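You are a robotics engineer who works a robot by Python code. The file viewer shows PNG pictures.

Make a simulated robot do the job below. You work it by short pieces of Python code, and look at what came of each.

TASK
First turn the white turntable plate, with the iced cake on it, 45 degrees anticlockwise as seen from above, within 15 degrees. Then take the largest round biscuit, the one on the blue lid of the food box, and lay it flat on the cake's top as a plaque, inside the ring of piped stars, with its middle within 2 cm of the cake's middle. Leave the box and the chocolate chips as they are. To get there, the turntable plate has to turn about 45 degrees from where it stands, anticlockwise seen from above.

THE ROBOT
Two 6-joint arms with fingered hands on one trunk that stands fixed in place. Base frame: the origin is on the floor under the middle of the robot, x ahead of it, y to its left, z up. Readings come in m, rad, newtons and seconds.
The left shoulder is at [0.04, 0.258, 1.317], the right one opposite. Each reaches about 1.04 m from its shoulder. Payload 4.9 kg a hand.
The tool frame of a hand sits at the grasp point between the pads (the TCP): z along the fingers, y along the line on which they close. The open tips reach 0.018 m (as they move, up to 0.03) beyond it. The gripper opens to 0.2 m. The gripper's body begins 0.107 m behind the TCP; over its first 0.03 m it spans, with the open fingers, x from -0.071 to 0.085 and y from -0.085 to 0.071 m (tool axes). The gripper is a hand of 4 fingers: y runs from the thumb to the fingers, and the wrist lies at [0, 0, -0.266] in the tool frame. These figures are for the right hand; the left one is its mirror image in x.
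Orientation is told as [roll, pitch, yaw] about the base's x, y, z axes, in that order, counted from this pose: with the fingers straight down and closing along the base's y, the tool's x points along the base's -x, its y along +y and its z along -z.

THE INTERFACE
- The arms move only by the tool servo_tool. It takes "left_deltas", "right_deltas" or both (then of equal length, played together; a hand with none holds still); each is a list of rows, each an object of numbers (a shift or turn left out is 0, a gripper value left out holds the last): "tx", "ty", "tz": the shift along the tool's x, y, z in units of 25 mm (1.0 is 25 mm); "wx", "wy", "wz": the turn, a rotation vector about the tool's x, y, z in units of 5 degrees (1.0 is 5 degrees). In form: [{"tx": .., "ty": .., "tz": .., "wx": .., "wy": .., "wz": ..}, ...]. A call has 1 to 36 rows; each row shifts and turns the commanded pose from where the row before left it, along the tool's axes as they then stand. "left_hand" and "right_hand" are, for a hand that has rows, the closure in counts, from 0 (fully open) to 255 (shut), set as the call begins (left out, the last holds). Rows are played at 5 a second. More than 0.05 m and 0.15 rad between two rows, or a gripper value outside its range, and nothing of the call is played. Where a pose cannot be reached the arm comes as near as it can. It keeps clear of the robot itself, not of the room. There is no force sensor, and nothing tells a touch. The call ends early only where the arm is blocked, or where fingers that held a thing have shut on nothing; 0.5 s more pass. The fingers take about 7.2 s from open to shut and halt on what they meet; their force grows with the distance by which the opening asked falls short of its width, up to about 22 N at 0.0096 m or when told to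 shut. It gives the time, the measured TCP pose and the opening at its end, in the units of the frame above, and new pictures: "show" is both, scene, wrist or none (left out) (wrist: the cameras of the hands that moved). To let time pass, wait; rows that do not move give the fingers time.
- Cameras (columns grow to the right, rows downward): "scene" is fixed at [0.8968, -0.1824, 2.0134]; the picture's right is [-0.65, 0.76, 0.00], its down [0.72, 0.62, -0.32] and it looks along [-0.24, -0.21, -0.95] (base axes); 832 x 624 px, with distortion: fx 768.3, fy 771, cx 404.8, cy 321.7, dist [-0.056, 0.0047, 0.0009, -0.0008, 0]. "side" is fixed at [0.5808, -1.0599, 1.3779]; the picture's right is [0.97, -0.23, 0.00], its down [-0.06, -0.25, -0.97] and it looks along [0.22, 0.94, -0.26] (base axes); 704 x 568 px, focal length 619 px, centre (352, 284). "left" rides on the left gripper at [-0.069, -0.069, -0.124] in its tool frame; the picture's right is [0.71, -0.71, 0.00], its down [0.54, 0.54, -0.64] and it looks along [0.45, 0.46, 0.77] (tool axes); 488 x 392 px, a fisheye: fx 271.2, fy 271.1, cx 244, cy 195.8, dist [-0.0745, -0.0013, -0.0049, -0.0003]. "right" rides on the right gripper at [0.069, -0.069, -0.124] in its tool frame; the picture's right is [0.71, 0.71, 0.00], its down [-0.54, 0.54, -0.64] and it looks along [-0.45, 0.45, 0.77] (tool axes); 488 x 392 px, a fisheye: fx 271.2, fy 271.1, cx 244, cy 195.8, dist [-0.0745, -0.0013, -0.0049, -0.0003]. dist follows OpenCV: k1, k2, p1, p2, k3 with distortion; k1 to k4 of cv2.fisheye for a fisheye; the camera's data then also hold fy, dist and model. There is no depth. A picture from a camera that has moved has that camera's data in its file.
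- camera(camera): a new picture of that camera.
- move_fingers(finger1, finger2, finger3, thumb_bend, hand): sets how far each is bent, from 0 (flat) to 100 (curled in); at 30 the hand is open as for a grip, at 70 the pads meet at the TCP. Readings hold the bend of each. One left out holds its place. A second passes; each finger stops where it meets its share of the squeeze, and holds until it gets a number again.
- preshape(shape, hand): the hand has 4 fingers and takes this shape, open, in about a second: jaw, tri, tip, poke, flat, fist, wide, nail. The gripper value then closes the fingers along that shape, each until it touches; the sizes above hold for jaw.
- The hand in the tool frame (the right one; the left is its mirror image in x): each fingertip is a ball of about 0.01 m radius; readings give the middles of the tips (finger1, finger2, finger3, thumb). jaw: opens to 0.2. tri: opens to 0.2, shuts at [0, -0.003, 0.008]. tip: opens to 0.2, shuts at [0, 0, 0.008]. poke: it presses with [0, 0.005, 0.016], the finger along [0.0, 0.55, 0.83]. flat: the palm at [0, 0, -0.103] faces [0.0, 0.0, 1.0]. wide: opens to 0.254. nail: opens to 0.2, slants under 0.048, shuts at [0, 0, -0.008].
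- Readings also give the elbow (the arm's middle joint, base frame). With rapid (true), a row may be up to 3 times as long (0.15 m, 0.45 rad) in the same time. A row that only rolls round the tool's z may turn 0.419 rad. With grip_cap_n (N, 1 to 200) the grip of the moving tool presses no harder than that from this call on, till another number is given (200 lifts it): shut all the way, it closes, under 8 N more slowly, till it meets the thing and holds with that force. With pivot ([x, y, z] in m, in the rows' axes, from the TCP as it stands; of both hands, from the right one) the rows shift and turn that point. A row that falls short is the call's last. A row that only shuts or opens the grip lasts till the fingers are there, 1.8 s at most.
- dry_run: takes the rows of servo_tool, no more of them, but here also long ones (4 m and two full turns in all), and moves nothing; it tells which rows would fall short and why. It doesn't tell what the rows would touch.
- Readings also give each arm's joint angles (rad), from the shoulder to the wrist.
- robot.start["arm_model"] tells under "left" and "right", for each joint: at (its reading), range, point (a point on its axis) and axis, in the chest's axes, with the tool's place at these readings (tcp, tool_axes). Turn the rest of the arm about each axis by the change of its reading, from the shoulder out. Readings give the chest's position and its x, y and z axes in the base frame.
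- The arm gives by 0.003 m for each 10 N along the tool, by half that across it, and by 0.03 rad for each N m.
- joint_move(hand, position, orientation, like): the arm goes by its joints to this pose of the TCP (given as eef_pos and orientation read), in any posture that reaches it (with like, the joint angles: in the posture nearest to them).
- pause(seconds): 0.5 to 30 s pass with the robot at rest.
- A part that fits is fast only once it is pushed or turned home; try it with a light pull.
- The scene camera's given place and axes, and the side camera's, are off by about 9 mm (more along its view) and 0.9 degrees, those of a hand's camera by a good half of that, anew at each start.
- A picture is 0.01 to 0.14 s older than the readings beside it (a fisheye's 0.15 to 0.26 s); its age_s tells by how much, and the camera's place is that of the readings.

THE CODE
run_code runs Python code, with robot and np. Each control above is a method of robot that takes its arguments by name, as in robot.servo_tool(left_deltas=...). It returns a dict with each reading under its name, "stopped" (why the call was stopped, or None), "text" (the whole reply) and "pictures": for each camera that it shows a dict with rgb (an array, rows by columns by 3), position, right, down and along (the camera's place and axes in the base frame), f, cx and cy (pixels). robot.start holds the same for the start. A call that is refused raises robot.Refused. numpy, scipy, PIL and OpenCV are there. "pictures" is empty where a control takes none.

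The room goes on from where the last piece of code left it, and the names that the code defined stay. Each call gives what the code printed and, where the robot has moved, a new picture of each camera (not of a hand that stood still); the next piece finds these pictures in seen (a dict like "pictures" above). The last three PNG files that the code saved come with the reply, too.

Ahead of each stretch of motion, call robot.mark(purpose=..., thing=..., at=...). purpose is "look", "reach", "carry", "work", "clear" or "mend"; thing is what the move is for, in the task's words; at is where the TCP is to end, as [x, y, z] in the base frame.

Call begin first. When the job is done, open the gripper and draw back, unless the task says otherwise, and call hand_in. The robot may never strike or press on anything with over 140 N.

Request:
begin()

```text
The code runs in /workdir/runs/start0.
clock: 0.0
left_eef_pos: [0.7314, 0.0936, 1.356]
left_orientation: [0.001, 0.0, -0.364]
left_gripper_width: 0.1997
left_shape: jaw
left_bend: [30.0, 30.0, 30.0, 30.0]
left_fingertips: [[-0.1098, 0.0002, 0.0077], [-0.0002, 0.1097, 0.0083], [0.1094, 0.0003, 0.0088], [0.0006, -0.11, 0.0077]]
left_joint angles: [1.943, -0.215, 0.0, 0.084, 1.243, -2.709, 2.599]
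left_elbow: [0.366, 0.1791, 1.4812]
right_eef_pos: [0.4596, -0.5231, 1.2247]
right_orientation: [0.0, 0.001, -0.364]
right_gripper_width: 0.1999
right_shape: jaw
right_bend: [30.0, 30.0, 30.0, 30.0]
right_fingertips: [[0.1092, 0.0002, 0.0079], [0.0002, 0.1084, 0.0083], [-0.1092, -0.0003, 0.008], [0.0003, -0.11, 0.0077]]
right_joint angles: [0.044, 2.098, 0.0, 1.82, -1.607, 1.796, 1.592]
right_elbow: [0.0661, -0.5794, 1.5053]
chest position: [-0.0005, 0.0004, 1.3167]
chest axes: [[1.0, 0.0, 0.0], [0.0, 1.0, 0.0], [0.0, 0.0, 1.0]]
at 0 s; pictures: scene, right, left, side
```

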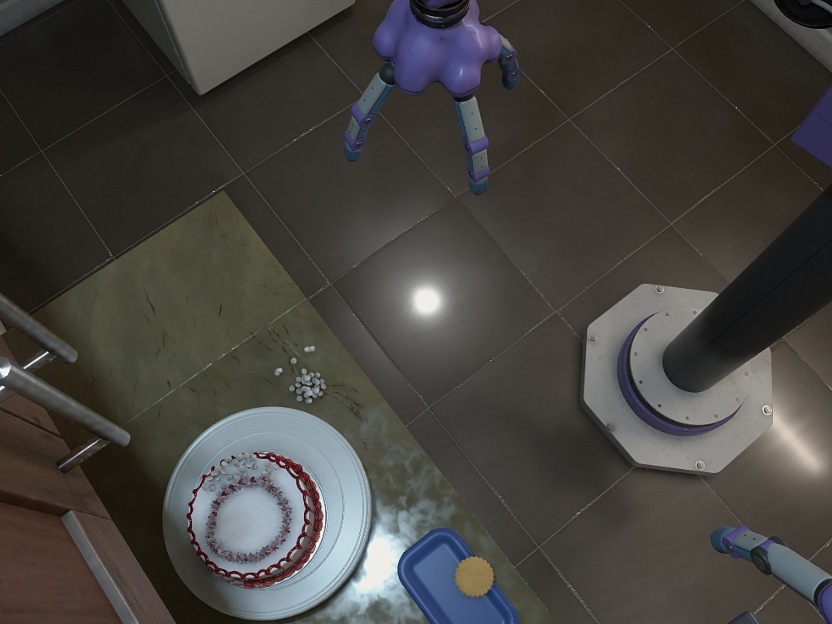

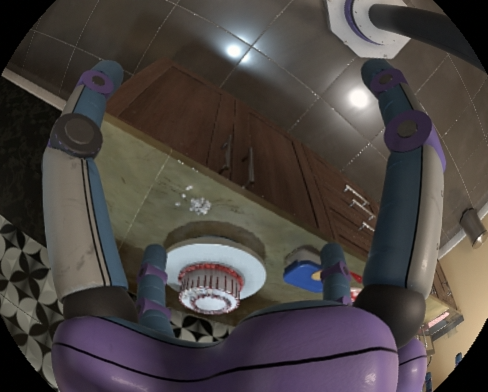

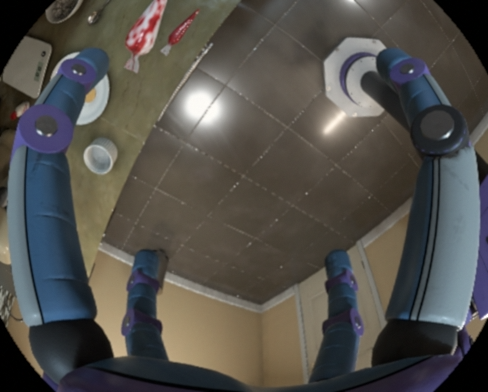

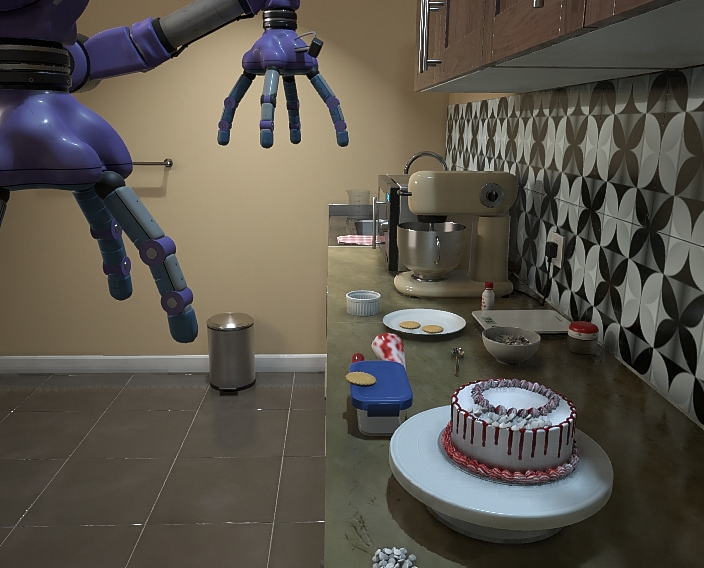

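```python
import cv2, json
from PIL import Image
S=robot.start
print(S.keys())
for k,p in S['pictures'].items():
    print(k,{a:(b if a!='rgb' else b.shape) for a,b in p.items()})
print(json.dumps(S['arm_model'],default=str))
P0=S['pictures']
def crop(p,box,s,name):
    im=Image.fromarray(np.asarray(p['rgb'] if isinstance(p,dict) else p).astype(np.uint8)).crop(box)
    im=im.resize((im.width*s,im.height*s),Image.BICUBIC); im.save(name)
crop(P0['scene'],(140,380,400,624),4,'a.png')
crop(P0['side'],(330,320,630,568),4,'b.png')
crop(P0['scene'],(380,500,560,624),6,'c.png')
```

```text
dict_keys(['stopped', 'text', 'clock', 'left_eef_pos', 'left_orientation', 'left_gripper_width', 'left_shape', 'left_bend', 'left_fingertips', 'left_joint angles', 'left_elbow', 'right_eef_pos', 'right_orientation', 'right_gripper_width', 'right_shape', 'right_bend', 'right_fingertips', 'right_joint angles', 'right_elbow', 'chest position', 'chest axes', 'pictures', 'arm_model'])
scene {'position': array([ 0.8968, -0.1824,  2.0134]), 'right': array([-0.6521,  0.7581,  0.    ]), 'down': array([ 0.7194,  0.6188, -0.3155]), 'along': array([-0.2392, -0.2057, -0.9489]), 'f': 768.3, 'cx': 404.8, 'cy': 321.7, 'fy': 771.0, 'dist': array([-0.056 ,  0.0047,  0.0009, -0.0008,  0.    ]), 'model': 'radial', 'age_s': 0.092, 'rgb': (624, 832, 3)}
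right {'position': array([ 0.3689, -0.5624,  1.3479]), 'right': array([-4.070e-01,  9.134e-01, -5.000e-04]), 'down': array([0.6998, 0.3121, 0.6425]), 'along': array([ 0.5871,  0.2612, -0.7662]), 'f': 271.2, 'cx': 244.0, 'cy': 195.8, 'fy': 271.1, 'dist': array([-0.0745, -0.0013, -0.0049, -0.0003]), 'model': 'fisheye', 'age_s': 0.19, 'rgb': (392, 488, 3)}
left {'position': array([0.7711, 0.0059, 1.4803]), 'right': array([-9.130e-01, -4.079e-01, -5.000e-04]), 'down': array([-0.3127,  0.6991,  0.643 ]), 'along': array([-0.262 ,  0.5871, -0.7659]), 'f': 271.2, 'cx': 244.0, 'cy': 195.8, 'fy': 271.1, 'dist': array([-0.0745, -0.0013, -0.0049, -0.0003]), 'model': 'fisheye', 'age_s': 0.255, 'rgb': (392, 488, 3)}
side {'position': array([ 0.5808, -1.0599,  1.3779]), 'right': array([ 0.9739, -0.227 ,  0.    ]), 'down': array([-0.0583, -0.2502, -0.9664]), 'along': array([ 0.2193,  0.9412, -0.2569]), 'f': 618.9, 'cx': 352.0, 'cy': 284.0, 'age_s': 0.073, 'rgb': (568, 704, 3)}
{"left": {"at": [1.94238, -0.21485, 0.0, 0.08395, 1.24215, -2.70858, 2.59932], "range": [[-1.15192, 2.96706], [-0.40143, 2.56563], [0.0, 0.0], [0.03491, 2.51327], [-2.86234, 2.86234], [-2.86234, 2.86234], [-3.00197, 3.00197]], "point": [[0.04, 0.1816, 0.0], [0.04, 0.2581, 0.0], [0.1419, 0.2342, 0.0397], [0.3678, 0.1785, 0.1629], [0.4938, 0.1509, 0.1884], [0.7309, 0.0934, 0.3052], [0.731, 0.0934, 0.2502]], "axis": [[0.0, -1.0, 0.0], [-0.3632, 0.0, 0.9317], [0.0, 0.0, 0.0], [-0.1986, -0.977, -0.0774], [-0.8767, 0.2125, -0.4317], [-0.8531, -0.1522, 0.499], [-0.0014, 0.0, 1.0]], "slides": [false, false, false, false, false, false, false], "tcp": [0.7313, 0.0934, 0.0395], "tool_axes": [[-0.9339, 0.3575, -0.0013], [0.3575, 0.9339, 0.0005], [0.0014, 0.0, -1.0]]}, "right": {"at": [0.04276, 2.09841, 0.0, 1.82073, -1.60797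, 1.79577, 1.59191], "range": [[-1.15192, 2.96706], [-0.40143, 2.56563], [0.0, 0.0], [0.03491, 2.51327], [-2.86234, 2.86234], [-2.86234, 2.86234], [-3.00197, 3.00197]], "point": [[0.04, -0.1817, 0.0], [0.04, -0.2581, 0.0], [0.0376, -0.3548, 0.0563], [0.0647, -0.5805, 0.1891], [0.196, -0.5807, 0.1949], [0.4594, -0.5229, 0.1724], [0.4594, -0.5229, 0.1174]], "axis": [[0.0, -1.0, 0.0], [-0.9991, 0.0, -0.0428], [0.0, 0.0, 0.0], [-0.037, 0.5035, 0.8632], [0.9734, 0.2137, -0.083], [0.2922, 0.8151, -0.5002], [0.0, 0.0, -1.0]], "slides": [false, false, false, false, false, false, false], "tcp": [0.4593, -0.5229, -0.0933], "tool_axes": [[-0.934, 0.3574, 0.0], [0.3574, 0.934, 0.0], [0.0, 0.0, -1.0]]}}
at 0 s; pictures: a.png, b.png, c.png
```

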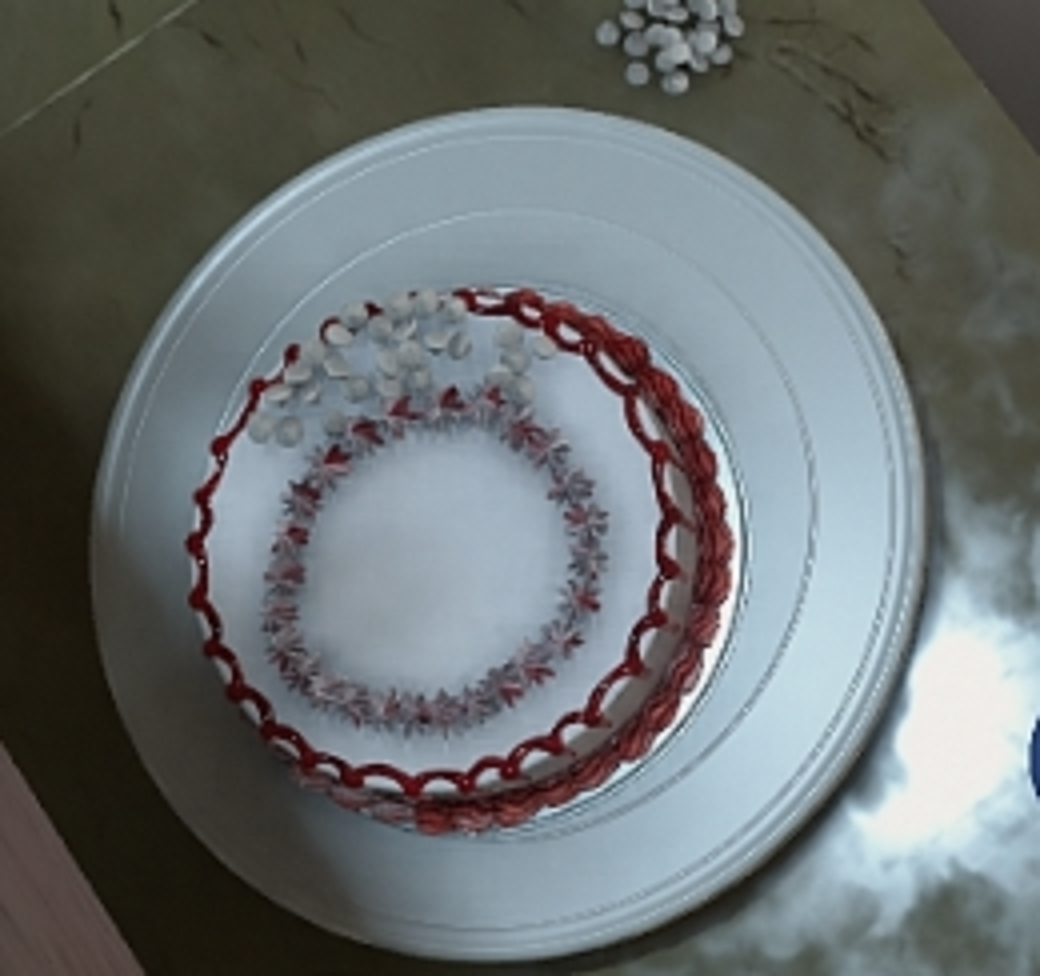

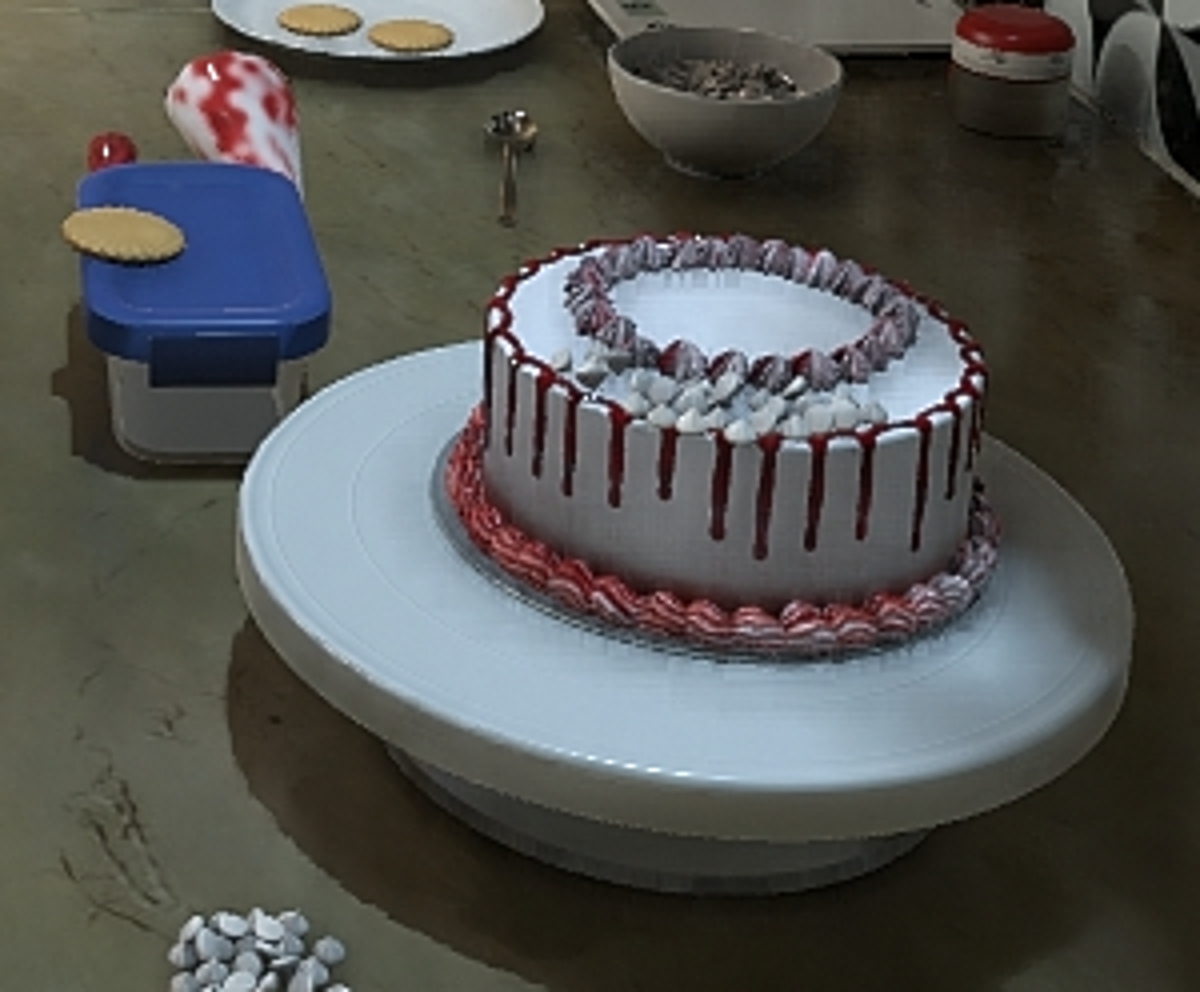

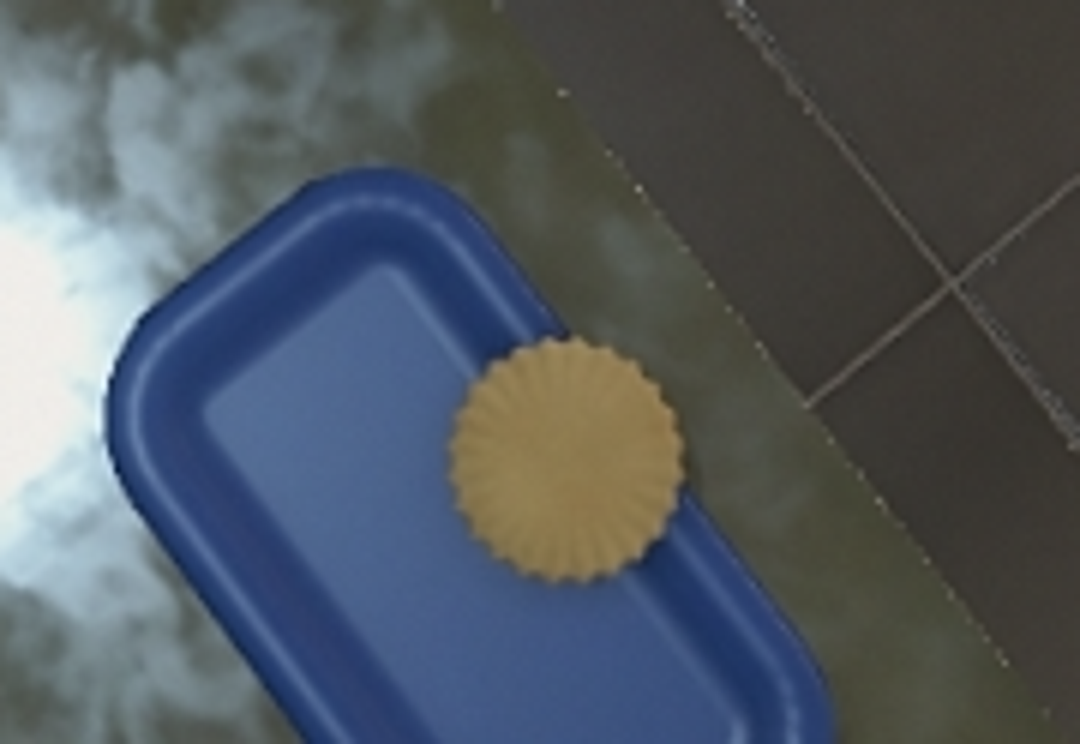

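```python
from scipy.spatial.transform import Rotation as Rot
from scipy.optimize import least_squares
from PIL import ImageDraw
np.set_printoptions(precision=4,suppress=True)
R0=np.diag([-1.,1,-1])
def rpy2R(o): return Rot.from_euler('xyz',o).as_matrix()@R0
def R2rpy(R): return Rot.from_matrix(R@R0.T).as_euler('xyz')
def camR(c): return np.array([c['right'],c['down'],c['along']])
def Kof(c): return np.array([[c['f'],0,c['cx']],[0,c.get('fy',c['f']),c['cy']],[0,0,1.]])
def proj(c,X):
    X=np.atleast_2d(X).astype(float); Y=(X-c['position'])@camR(c).T
    K=Kof(c); m=c.get('model')
    if m=='fisheye':
        r=np.hypot(Y[:,0],Y[:,1]); th=np.arctan2(r,Y[:,2]); k=c['dist']
        td=th*(1+k[0]*th**2+k[1]*th**4+k[2]*th**6+k[3]*th**8)
        return np.c_[K[0,0]*td*Y[:,0]/r+K[0,2],K[1,1]*td*Y[:,1]/r+K[1,2]]
    d=np.array(c.get('dist',np.zeros(5)),float)
    return cv2.projectPoints(Y.reshape(-1,1,3),np.zeros(3),np.zeros(3),K,d)[0].reshape(-1,2)
def ray(c,uv):
    uv=np.atleast_2d(uv).astype(float).reshape(-1,1,2); K=Kof(c)
    if c.get('model')=='fisheye':
        n=cv2.fisheye.undistortPoints(uv,K,np.array(c['dist'],float)).reshape(-1,2)
    else:
        n=cv2.undistortPoints(uv,K,np.array(c.get('dist',np.zeros(5)),float)).reshape(-1,2)
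    d=np.c_[n,np.ones(len(n))]@camR(c)
    return d/np.linalg.norm(d,axis=1)[:,None]
def onz(c,uv,z):
    d=ray(c,uv); t=(z-c['position'][2])/d[:,2]; return c['position']+d*t[:,None]
def tri(obs):
    A=np.zeros((3,3));b=np.zeros(3)
    for c,uv in obs:
        d=ray(c,uv)[0];M=np.eye(3)-np.outer(d,d);A+=M;b+=M@c['position']
    X=np.linalg.solve(A,b)
    return X,[np.round(proj(c,X)[0]-uv,1) for c,uv in obs]
def tips(S,h):
    R=rpy2R(S[h+'_orientation']); return np.array(S[h+'_eef_pos'])+np.array(S[h+'_fingertips'])@R.T
def view(c,box,s,name,pts=None,lines=None,gain=1.0):
    a=np.clip(np.asarray(c['rgb']).astype(float)*gain,0,255).astype(np.uint8)
    im=Image.fromarray(a).crop(box); im=im.resize((int(im.width*s),int(im.height*s)),Image.BICUBIC)
    d=ImageDraw.Draw(im)
    f=lambda u:((u[0]+.5-box[0])*s,(u[1]+.5-box[1])*s)
    if pts is not None:
        for u in pts:
            x,y=f(u); d.line([x-5,y,x+5,y],fill=(255,255,0)); d.line([x,y-5,x,y+5],fill=(255,255,0))
    if lines is not None:
        for L in lines: d.line([f(u) for u in L],fill=(0,255,0))
    im.save(name)
sc,sd=P0['scene'],P0['side']
T=np.vstack([tips(S,'right'),tips(S,'left')]);print(T)
print(proj(sc,T));print(proj(sd,T))
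print('biscuit',tri([(sc,(474.0,576.2)),(sd,(360.6,378))]))
print('ring',tri([(sc,(248.5,520.5)),(sd,(515,398))]))
print('chips',tri([(sc,(309,385)),(sd,(394,560))]))
view(sc,(320,40,560,220),4,'a.png',proj(sc,T))
view(sd,(80,100,380,360),4,'b.png',proj(sd,T))
view(sc,(680,500,832,624),5,'c.png',proj(sc,T))
```

```text
[[ 0.3576 -0.484   1.2169]
 [ 0.498  -0.4217  1.2164]
 [ 0.5615 -0.5623  1.2166]
 [ 0.4202 -0.6258  1.217 ]
 [ 0.8341  0.0547  1.3483]
 [ 0.7706  0.196   1.3478]
 [ 0.6293  0.1328  1.3472]
 [ 0.6917 -0.009   1.3482]]
[[503.6537  60.7304]
 [471.6045 165.1666]
 [346.7345 132.9203]
 [384.6534  30.694 ]
 [682.1778 715.2247]
 [870.6156 770.1981]
 [892.8038 574.3134]
 [716.5856 522.0598]]
[[-51.1012 312.3858]
 [128.3287 285.2202]
 [190.7481 323.785 ]
 [-28.5684 367.9387]
 [348.4689 136.5193]
 [301.6368 135.1242]
 [230.7613 136.7052]
 [272.8561 138.1097]]
biscuit (array([ 0.8272, -0.1105,  0.9502]), [array([ 6.2, -4.3]), array([5.7, 0.5])])
ring (array([ 0.9694, -0.373 ,  1.0199]), [array([ 4.2, -1.7]), array([ 4.2, -0.2])])
chips (array([ 0.7755, -0.4708,  0.8783]), [array([ 3.9, -2.2]), array([5.7, 0.4])])
at 0 s; pictures: a.png, b.png, c.png
```

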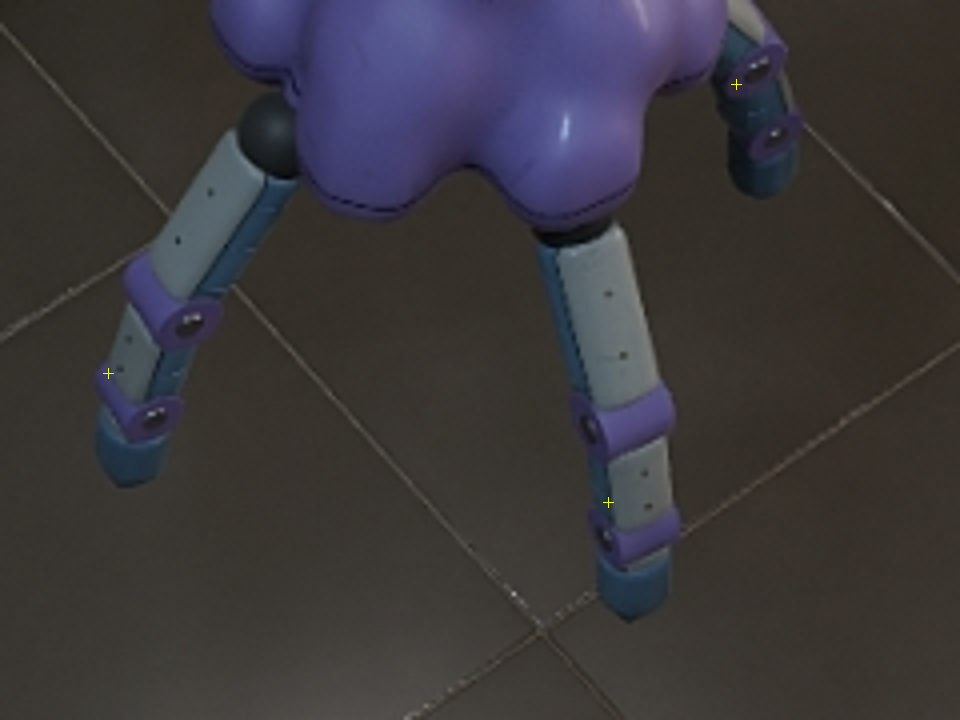

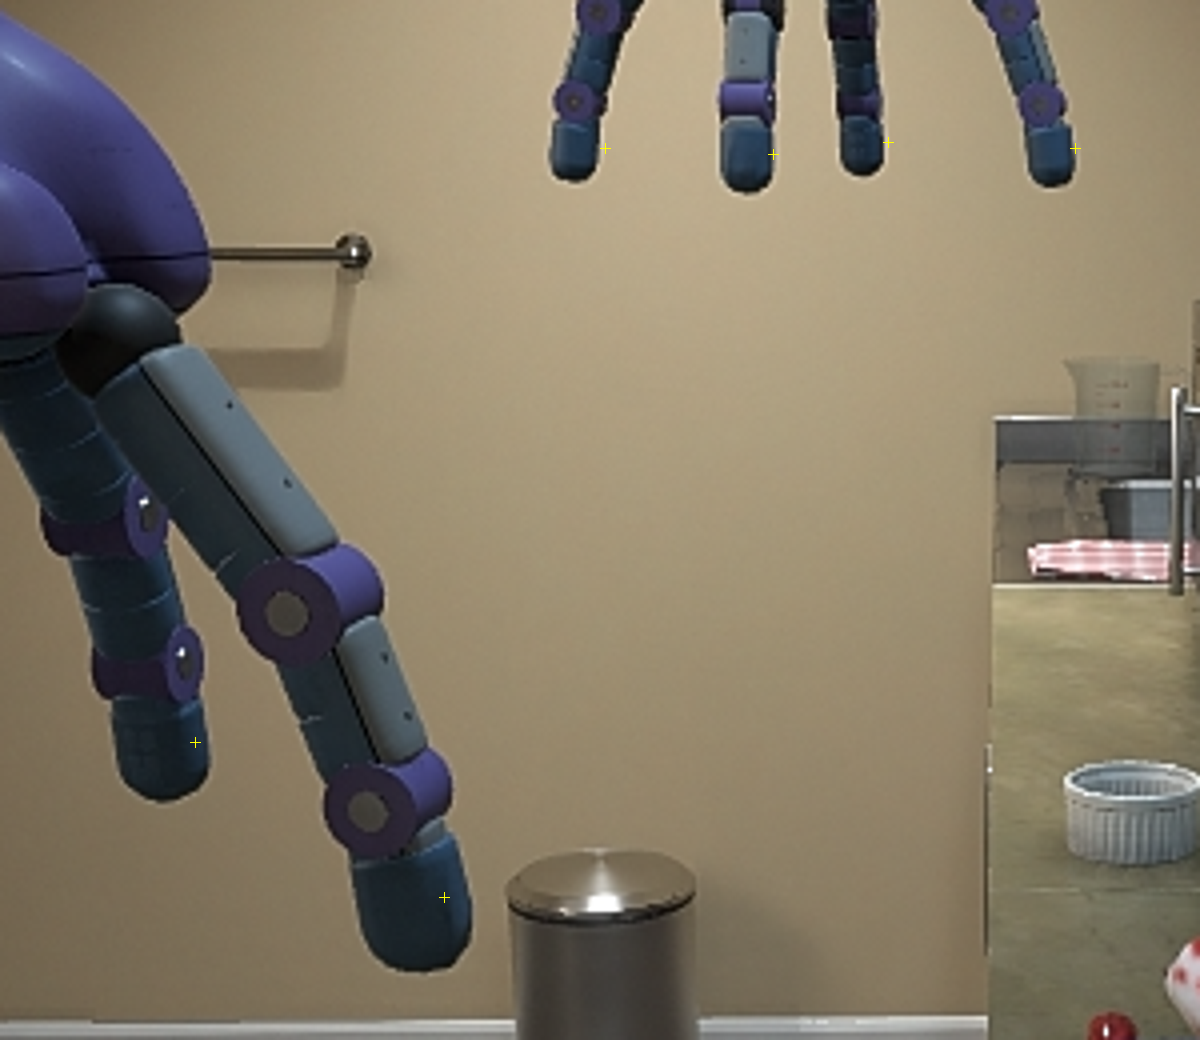

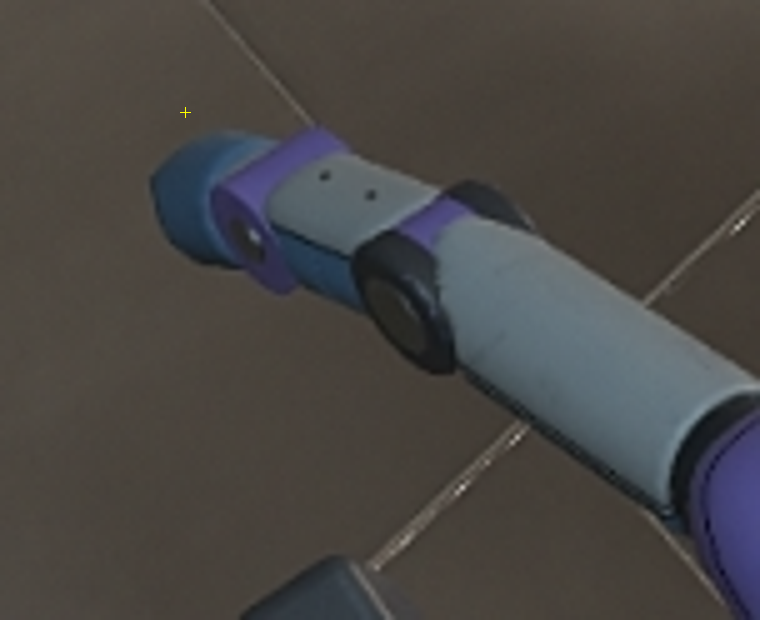

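```python
rc,lc=P0['right'],P0['left']
view(rc,(130,160,370,330),5,'a.png',proj(rc,T[:4]),gain=1.2)
view(rc,(0,0,488,392),2.4,'b.png',proj(rc,T[:4]),gain=1.2)
view(lc,(0,0,488,392),2.4,'c.png',proj(lc,T[4:]),gain=1.2)
```

```text
at 0 s; pictures: a.png, b.png, c.png
```

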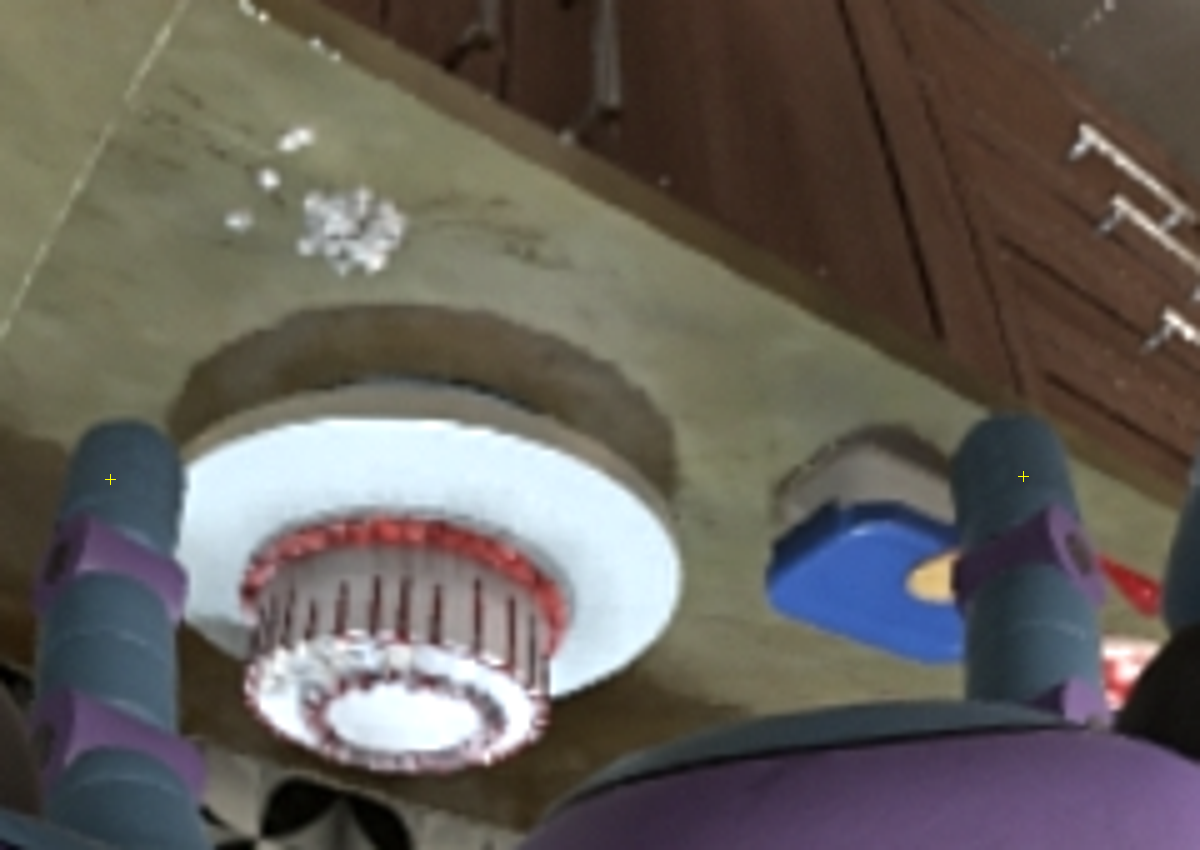

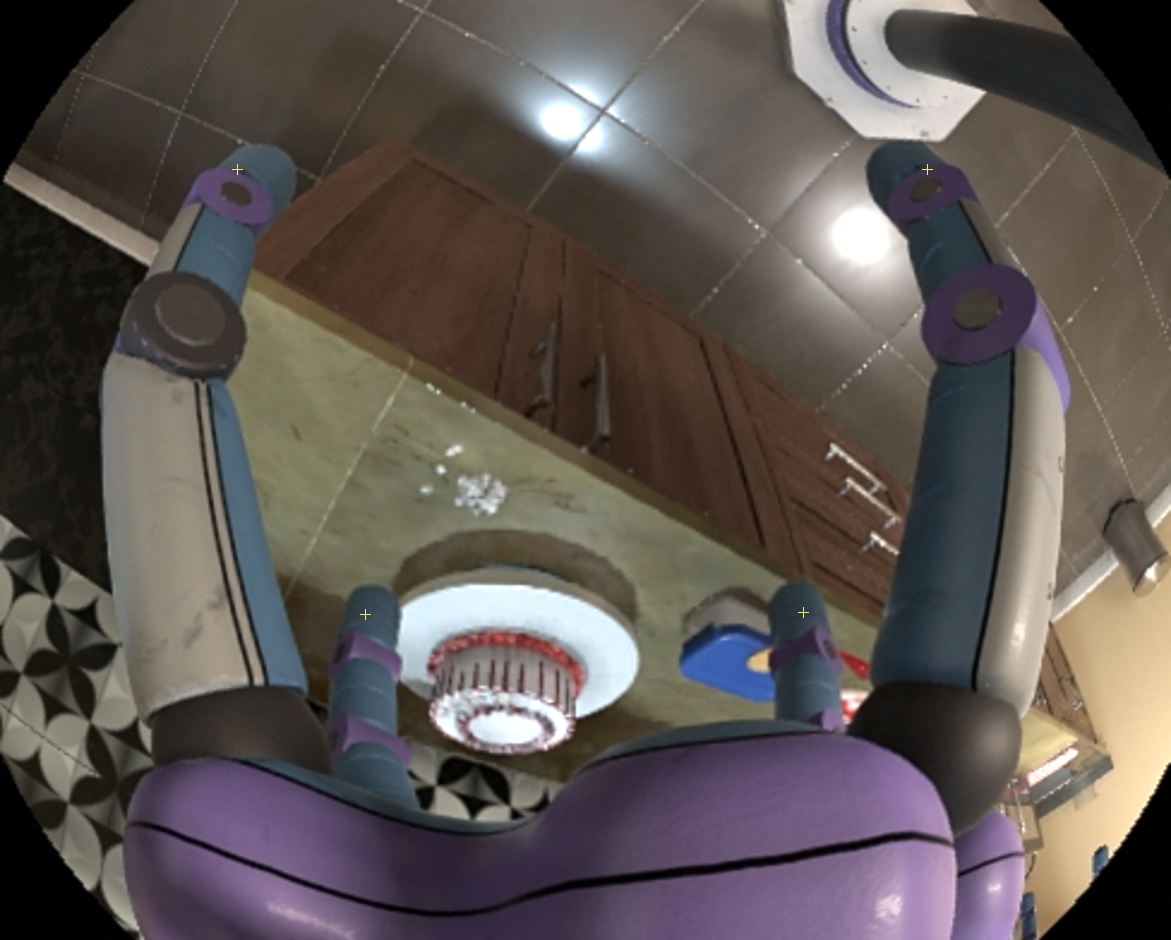

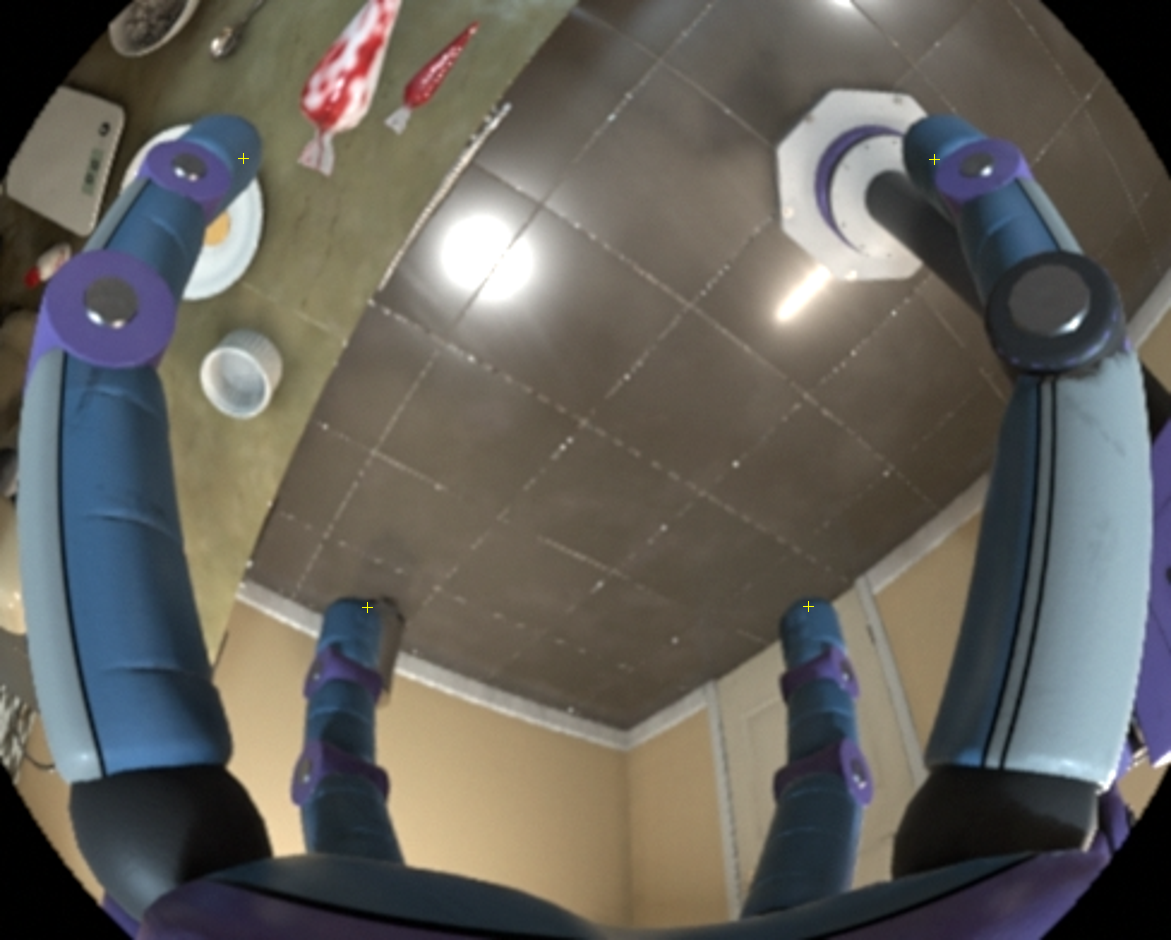

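```python
fs=np.array([(456,197),(557,313),(428,407),(538.5,547),(331,285),(244,174),(568,119),(671,223)])
print(onz(sc,fs,0))
fr=np.array([(605,110),(765,232),(888,342),(424,12),(182,114),(1074,128)])/2.4-.5
print(onz(rc,fr,0))
fl=np.array([(660,61),(542,203),(691,305),(583,422),(805,393),(706,494),(444,342),(374,452)])/2.4-.5
print(onz(lc,fl,0))
view(sd,(0,340,352,568),3.4,'a.png',gain=1.6)
view(sc,(200,80,832,624),2,'b.png',fs,gain=1.6)
view(sc,(150,395,390,624),5,'c.png',gain=1.2)
```

```text
[[ 0.0011 -0.7551  0.    ]
 [ 0.0941 -0.3147  0.    ]
 [ 0.5299 -0.4163  0.    ]
 [ 0.6224  0.0283  0.    ]
 [ 0.4423 -0.8465  0.    ]
 [ 0.3513 -1.28    0.    ]
 [-0.428  -0.6649  0.    ]
 [-0.345  -0.2282  0.    ]]
[[ 0.5135 -0.4582  0.    ]
 [ 0.6091 -0.0238  0.    ]
 [ 0.6956  0.424   0.    ]
 [ 0.4304 -0.8954  0.    ]
 [ 0.7832 -1.4289  0.    ]
 [-0.1827  0.5819  0.    ]]
[[ 0.5984 -0.0006  0.    ]
 [ 0.6934  0.4374  0.    ]
 [ 0.2481  0.5335  0.    ]
 [ 0.3477  0.981   0.    ]
 [-0.1816  0.6244  0.    ]
 [-0.111   1.0742 -0.    ]
 [ 0.7879  0.8893  0.    ]
 [ 0.8843  1.3348  0.    ]]
at 0 s; pictures: a.png, b.png, c.png
```

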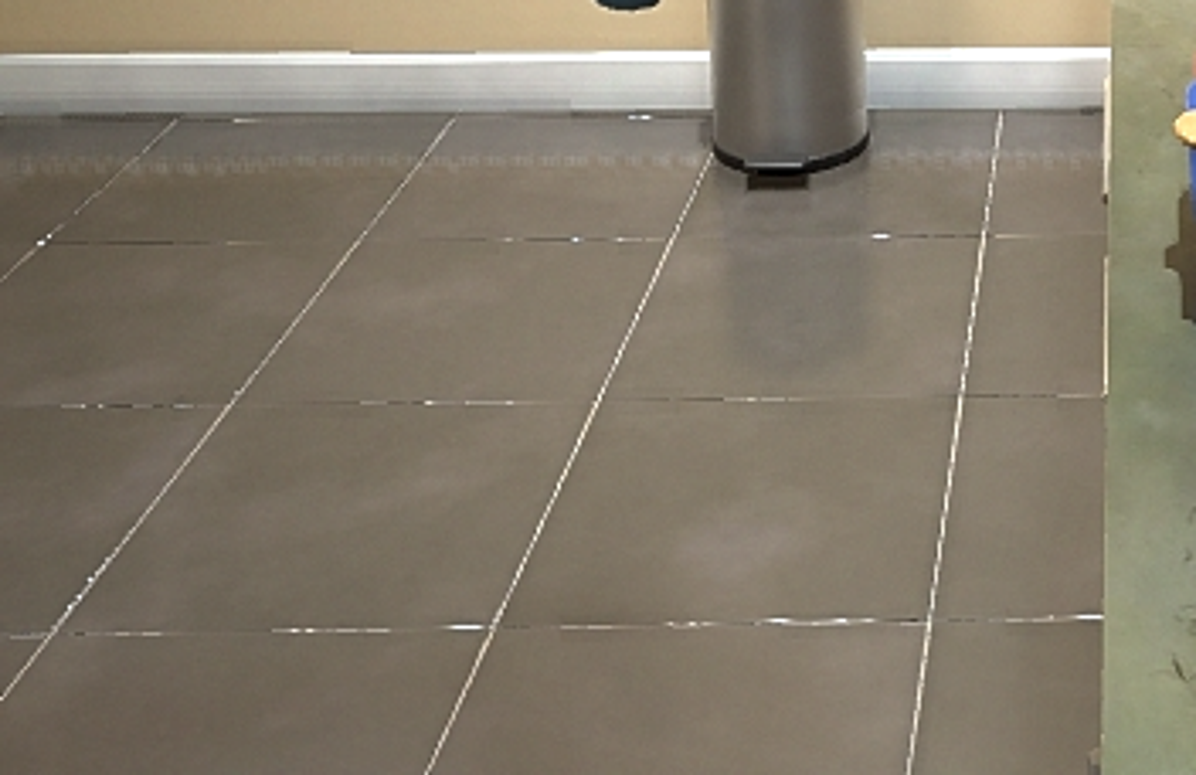

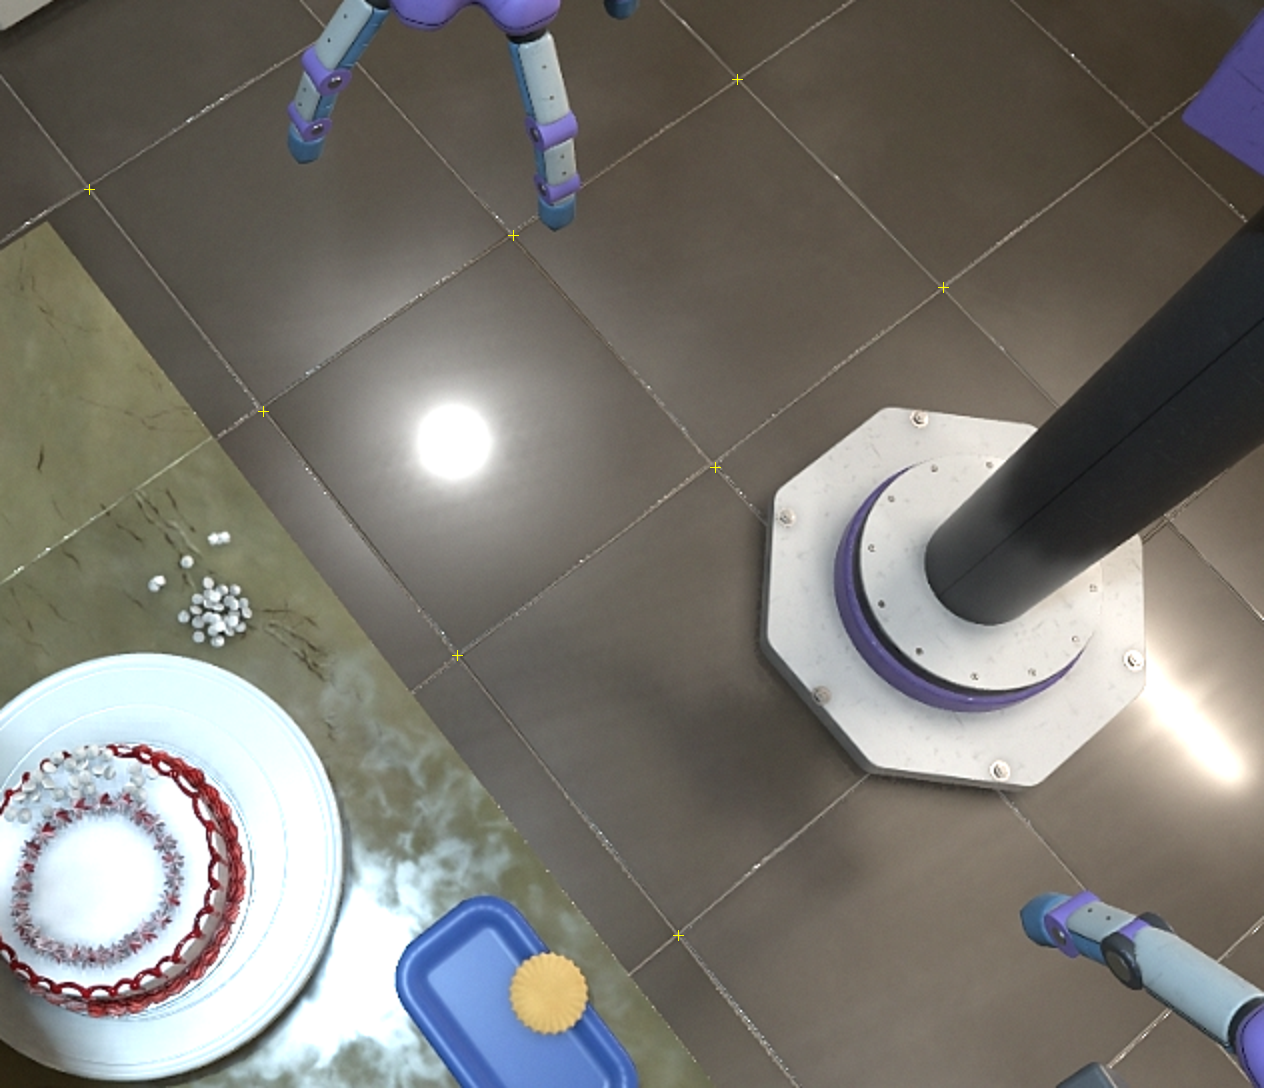

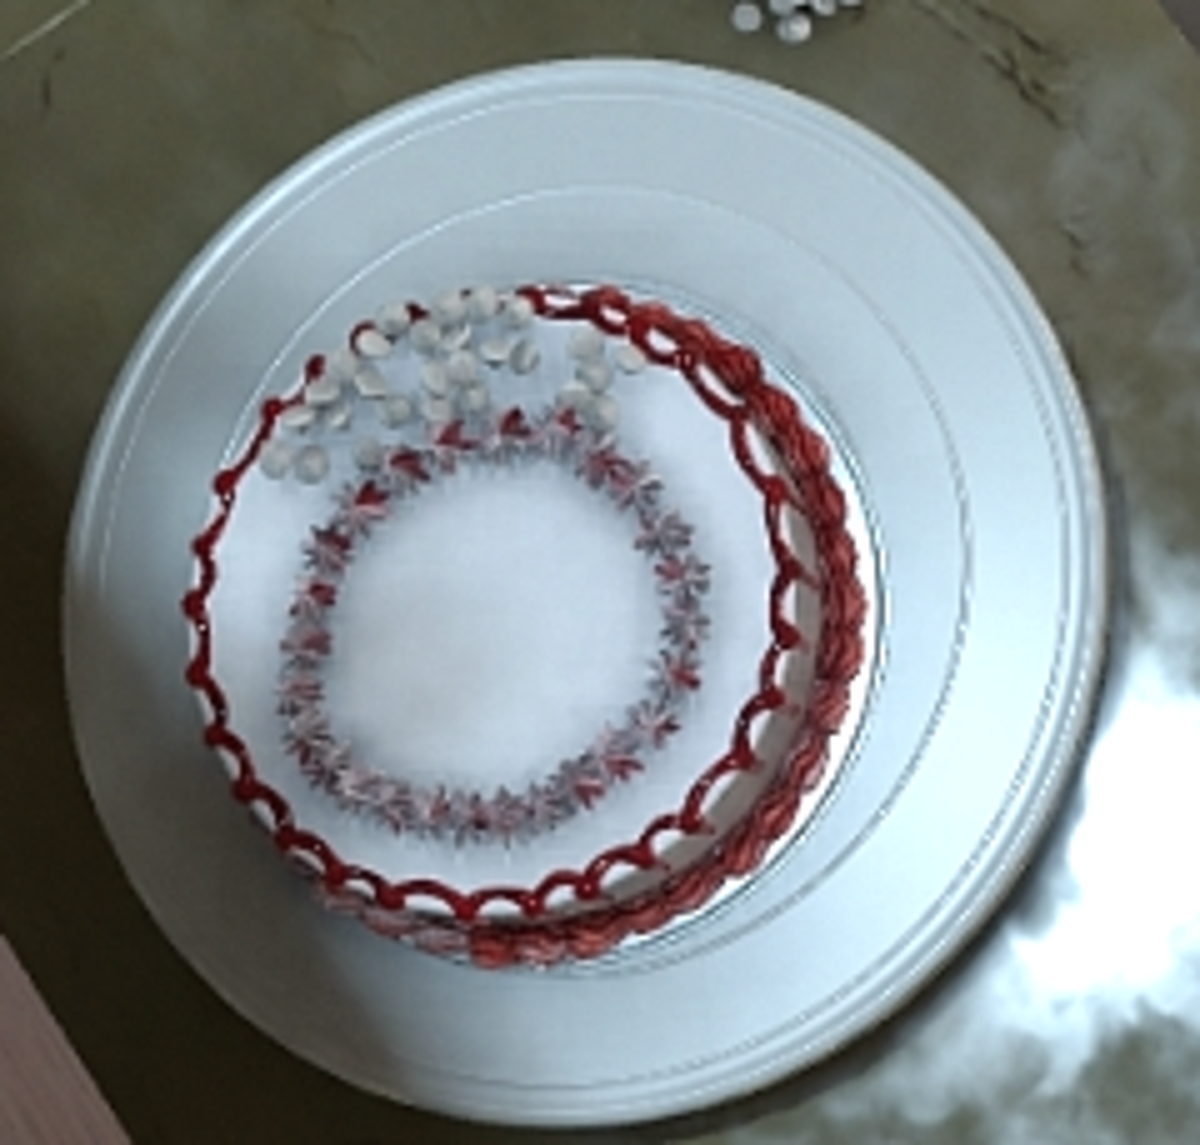

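```python
def C(p,o,s): return np.array(p,float)/s+np.array(o)-.5
fd=C([(45,242),(360,241),(669,239),(985,236),(230,404),(599,401),(961,396),(50,636),(492,627),(931,621)],(0,340),3.4)
def adj(c,x):
    c=dict(c);R=camR(c);Rn=Rot.from_rotvec(x[:3]).as_matrix()@R
    c['position']=c['position']+x[3:6]@R;c['right'],c['down'],c['along']=Rn;return c
cams0={'scene':sc,'side':sd,'right':rc,'left':lc}
floor={'scene':fs,'side':fd,'right':fr,'left':fl}
a0=-0.215;Rg=lambda a:np.array([[np.cos(a),-np.sin(a)],[np.sin(a),np.cos(a)]])
gidx={}
for k in floor:
    g=(onz(cams0[k],floor[k],0)[:,:2]-[.51,-.45])@Rg(a0)/.45; gidx[k]=np.round(g)
    if k=='side':print(g)
tipobs=[('scene',T[0],(510.25,81)),('scene',T[1],(477.75,185.75)),('scene',T[2],(352.25,152.5)),('scene',T[7],(721.9,538.5)),
('side',T[1],(120.25,288.25)),('side',T[2],(183.75,329)),('side',T[6],(223,139.5)),('side',T[7],(266.25,141.5)),('side',T[5],(295,138.25)),('side',T[4],(342.5,140.5)),
('right',T[2],C((128,475),(130,160),5)),('right',T[1],C((1010,468),(130,160),5)),('right',T[3],C((257,180),(0,0),2.4)),('right',T[0],C((905,177),(0,0),2.4)),
('left',T[4],C((222,152),(0,0),2.4)),('left',T[5],C((352,626),(0,0),2.4)),('left',T[6],C((809,626),(0,0),2.4)),('left',T[7],C((942,152),(0,0),2.4))]
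circ={'plate':{'scene':C([(65,620),(82,480),(150,320),(280,175),(450,82),(620,60),(800,100),(950,210),(1060,375),(1100,560),(1070,740),(980,900),(820,1045),(560,1118),(400,1095),(240,1005),(110,820)],(150,395),5),
  'side':C([(243,490),(290,420),(380,366),(470,341),(1000,445),(1080,510),(1130,600),(1090,690),(980,757),(780,790),(600,765),(450,705),(320,615)],(330,320),4),
  'right':C([(190,468),(280,428),(380,417),(500,436),(600,480),(665,535),(678,580),(650,645),(580,688),(200,625)],(130,160),5)},
 'cake':{'scene':C([(192,605),(203,545),(225,482),(271,408),(316,364),(415,312),(530,297),(682,358),(738,410),(775,489),(790,570),(788,636),(772,698),(745,758),(692,820),(645,858),(587,887),(531,903),(464,909),(390,897),(332,876),(284,838),(243,791),(215,735),(197,675)],(150,395),5),
  'side':C([(492,315),(512,280),(560,253),(900,287),(955,325),(980,365),(965,400),(922,422),(868,434),(818,442),(768,442),(618,410),(573,395),(543,375),(510,345)],(330,320),4),
  'right':C([(248,690),(275,655),(340,635),(410,637),(480,655),(530,685),(545,715),(520,750),(460,768),(400,769),(330,757),(275,728)],(130,160),5)},
 'bis':{'scene':C([(449,460),(480,378),(570,339),(650,374),(683,460),(650,543),(566,581),(482,545)],(380,500),6),
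  'side':C([(63,228),(80,211),(115,207),(160,216),(185,238),(170,252),(130,256),(85,246)],(330,320),4),
  'right':C([(908,580),(925,558),(950,552),(925,599),(950,603)],(130,160),5)}}
pts={'c1':{'scene':C((219,538),(200,80),2),'right':(188.7,187.3)},'c2':{'scene':C((187,562),(200,80),2),'right':(183.3,195.1)},'c3':{'scene':C((157,583),(200,80),2),'right':(177.1,203.5)},
 'ram':{'side':C((1138,783),(80,100),4),'left':C((238,381),(0,0),2.4)},'spoon':{'side':C((511,132),(330,320),4),'left':C((224,43),(0,0),2.4)}}
names=list(cams0)
def circres(c,uv,q):
    t=np.linspace(0,2*np.pi,721);U=proj(c,np.c_[q[0]+q[3]*np.cos(t),q[1]+q[3]*np.sin(t),q[2]+0*t])
    out=[]
    for u in uv:
        i=np.argmin(((U[:-1]+U[1:])/2-u)**2@[1,1]);e=U[i+1]-U[i];e/=np.linalg.norm(e)
        out.append(e[0]*(u-U[i])[1]-e[1]*(u-U[i])[0])
    return np.array(out)
def res(x,verbose=False):
    cs={k:adj(cams0[k],x[6*i:6*i+6]) for i,k in enumerate(names)};r=[]
    for i,k in enumerate(names):
        s=1 if i<2 else .6
        r+=list(x[6*i:6*i+3]/(.013*s))+list(x[6*i+3:6*i+6]/(np.array([.008,.008,.012])*s))
    g=x[24:28]
    for k in floor:
        X=np.c_[g[:2]+gidx[k]*g[3]@Rg(g[2]).T,np.zeros(len(gidx[k]))];e=(proj(cs[k],X)-floor[k]).ravel();r+=list(e/.7)
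        if verbose:print('floor',k,np.round(e,1))
    for k,X,u in tipobs:
        e=proj(cs[k],X)[0]-u;r+=list(e/(1.0 if k in('scene','side') else 2))
        if verbose:print('tip',k,np.round(e,1))
    for j,n in enumerate(circ):
        for k,uv in circ[n].items():
            e=circres(cs[k],uv,x[28+4*j:32+4*j]);r+=list(e/1.)
            if verbose:print(n,k,np.round(e,1))
    for j,n in enumerate(pts):
        for k,u in pts[n].items():
            e=proj(cs[k],x[40+3*j:43+3*j])[0]-u;r+=list(e/.8)
            if verbose:print(n,k,np.round(e,1))
    return np.array(r)
x0=np.r_[np.zeros(24),.51,-.45,a0,.45,.95,-.38,.95,.15,.96,-.39,1.02,.08,.82,-.13,.96,.027,np.concatenate([tri([(cams0[k],u) for k,u in pts[n].items()])[0] for n in pts])]
sol=least_squares(res,x0,x_scale=.01,loss='soft_l1');x=sol.x;res(x,True)
print(x[:24].reshape(4,6));print(x[24:28]);print(x[28:40].reshape(3,4));print(x[40:].reshape(-1,3))
sig=np.sqrt(np.diag(np.linalg.inv(sol.jac.T@sol.jac)));print(sig[28:40].reshape(3,4))
CAL={k:x[6*i:6*i+6].copy() for i,k in enumerate(names)}
```

```text
[[-3.1626  4.9143]
 [-2.1572  4.9073]
 [-1.1707  4.9076]
 [-0.1583  4.9147]
 [-2.1485  3.9202]
 [-1.1378  3.9217]
 [-0.1422  3.934 ]
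 [-2.128   2.9161]
 [-1.1264  2.9347]
 [-0.1174  2.9426]]
floor scene [-0.9  0.8 -1.2 -1.7  1.   0.8  0.  -0.9  0.1 -1.   0.3  0.   0.7  0.4
 -0.2  0.5]
floor side [-1.5  0.1 -0.6 -0.2  1.1 -0.3 -0.3  0.   0.1 -0.  -0.2 -0.2  0.2  0.3
  0.4 -0.8  0.6  0.1 -0.3  0.1]
floor right [-0.4  0.7  1.1  0.1 -0.2 -0.2 -0.6 -0.4 -0.3 -0.1  0.7  1. ]
floor left [-0.  -0.8 -0.2  0.3 -0.2 -0.1  0.8  0.2  1.3  0.9 -0.8 -0.4  0.1 -0.3
  0.2  0.3]
tip scene [-1.7 -0.1]
tip scene [-0.9 -1.8]
tip scene [ 0.7 -0.3]
tip scene [0.9 2. ]
tip side [0.  0.5]
tip side [-0.7 -0.6]
tip side [1.2 0.4]
tip side [0.3 0.4]
tip side [0.3 0.7]
tip side [-0.4  0.4]
tip right [-0.1 -0.7]
tip right [-0.1 -1.4]
tip right [-1.5  1.1]
tip right [0.7 0.5]
tip left [-0.8  1.2]
tip left [ 0.7 -2.2]
tip left [-0.1 -3.1]
tip left [0.9 0.9]
plate scene [ 0.1  0.2  0.4  0.4  0.9  0.3  0.  -1.3 -0.5  0.7  0.7 -0.2  0.3  0.1
  0.3  0.2 -0.8]
plate side [ 0.9 -0.9 -0.2  0.5 -0.5 -0.7  0.1 -1.4 -0.   2.   1.2 -1.7 -3.5]
plate right [ 0.   0.1  0.3 -0.4 -1.1 -0.1 -0.   0.4  0.4 -0.8]
cake scene [ 0.2 -0.2 -0.1  0.3  0.4  0.   0.  -0.4  0.5 -0.1 -0.1  0.2  0.3  0.7
  0.2  0.1 -0.2 -0.4 -0.3 -0.2  0.6  0.2  0.2 -0.1  0. ]
cake side [ 0.7 -0.6 -0.5 -0.8 -0.9  0.1  0.3 -0.4 -0.8  0.1  0.3 -0.5  0.3 -0.3
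 -0.5]
cake right [ 0.2 -0.4  0.1  0.  -0.3 -0.4 -0.1  0.3  0.1 -0.   0.2 -0.1]
bis scene [-0.1 -0.5 -0.3  0.3  0.1 -0.4 -0.2  0.2]
bis side [ 0.1  0.9  0.3 -0.7  0.2  0.7 -0.2 -1.1]
bis right [ 0.7  1.1  0.2 -0.2  0.3]
c1 scene [-0. -0.]
c1 right [ 0. -0.]
c2 scene [0.3 0.1]
c2 right [-0.5  0. ]
c3 scene [-0.1 -0. ]
c3 right [ 0.2 -0. ]
ram side [-1.1  0.1]
ram left [-1.4 -0.2]
spoon side [ 0.1 -0.1]
spoon left [0.2 0.1]
[[-0.0243  0.0079  0.0013  0.0007  0.0011 -0.0031]
 [-0.0052 -0.0128  0.0071 -0.001  -0.0019  0.0001]
 [-0.0083 -0.002  -0.008  -0.0003  0.0022 -0.009 ]
 [-0.0059 -0.0083 -0.0015  0.0006 -0.0016  0.0078]]
[ 0.5017 -0.4571 -0.2038  0.4516]
[[ 0.9398 -0.4007  0.9702  0.1384]
 [ 0.9568 -0.3989  1.0354  0.0752]
 [ 0.8243 -0.1355  0.9711  0.0254]]
[[ 0.729  -0.5299  0.9063]
 [ 0.7581 -0.5358  0.903 ]
 [ 0.7853 -0.5415  0.9051]
 [ 0.9814  0.4459  0.9441]
 [ 1.0998  0.0973  0.9061]]
[[0.0013 0.0012 0.0013 0.0004]
 [0.0013 0.0011 0.0012 0.0003]
 [0.0012 0.0013 0.0014 0.0004]]
at 0 s; pictures: none, as the robot has not moved
```

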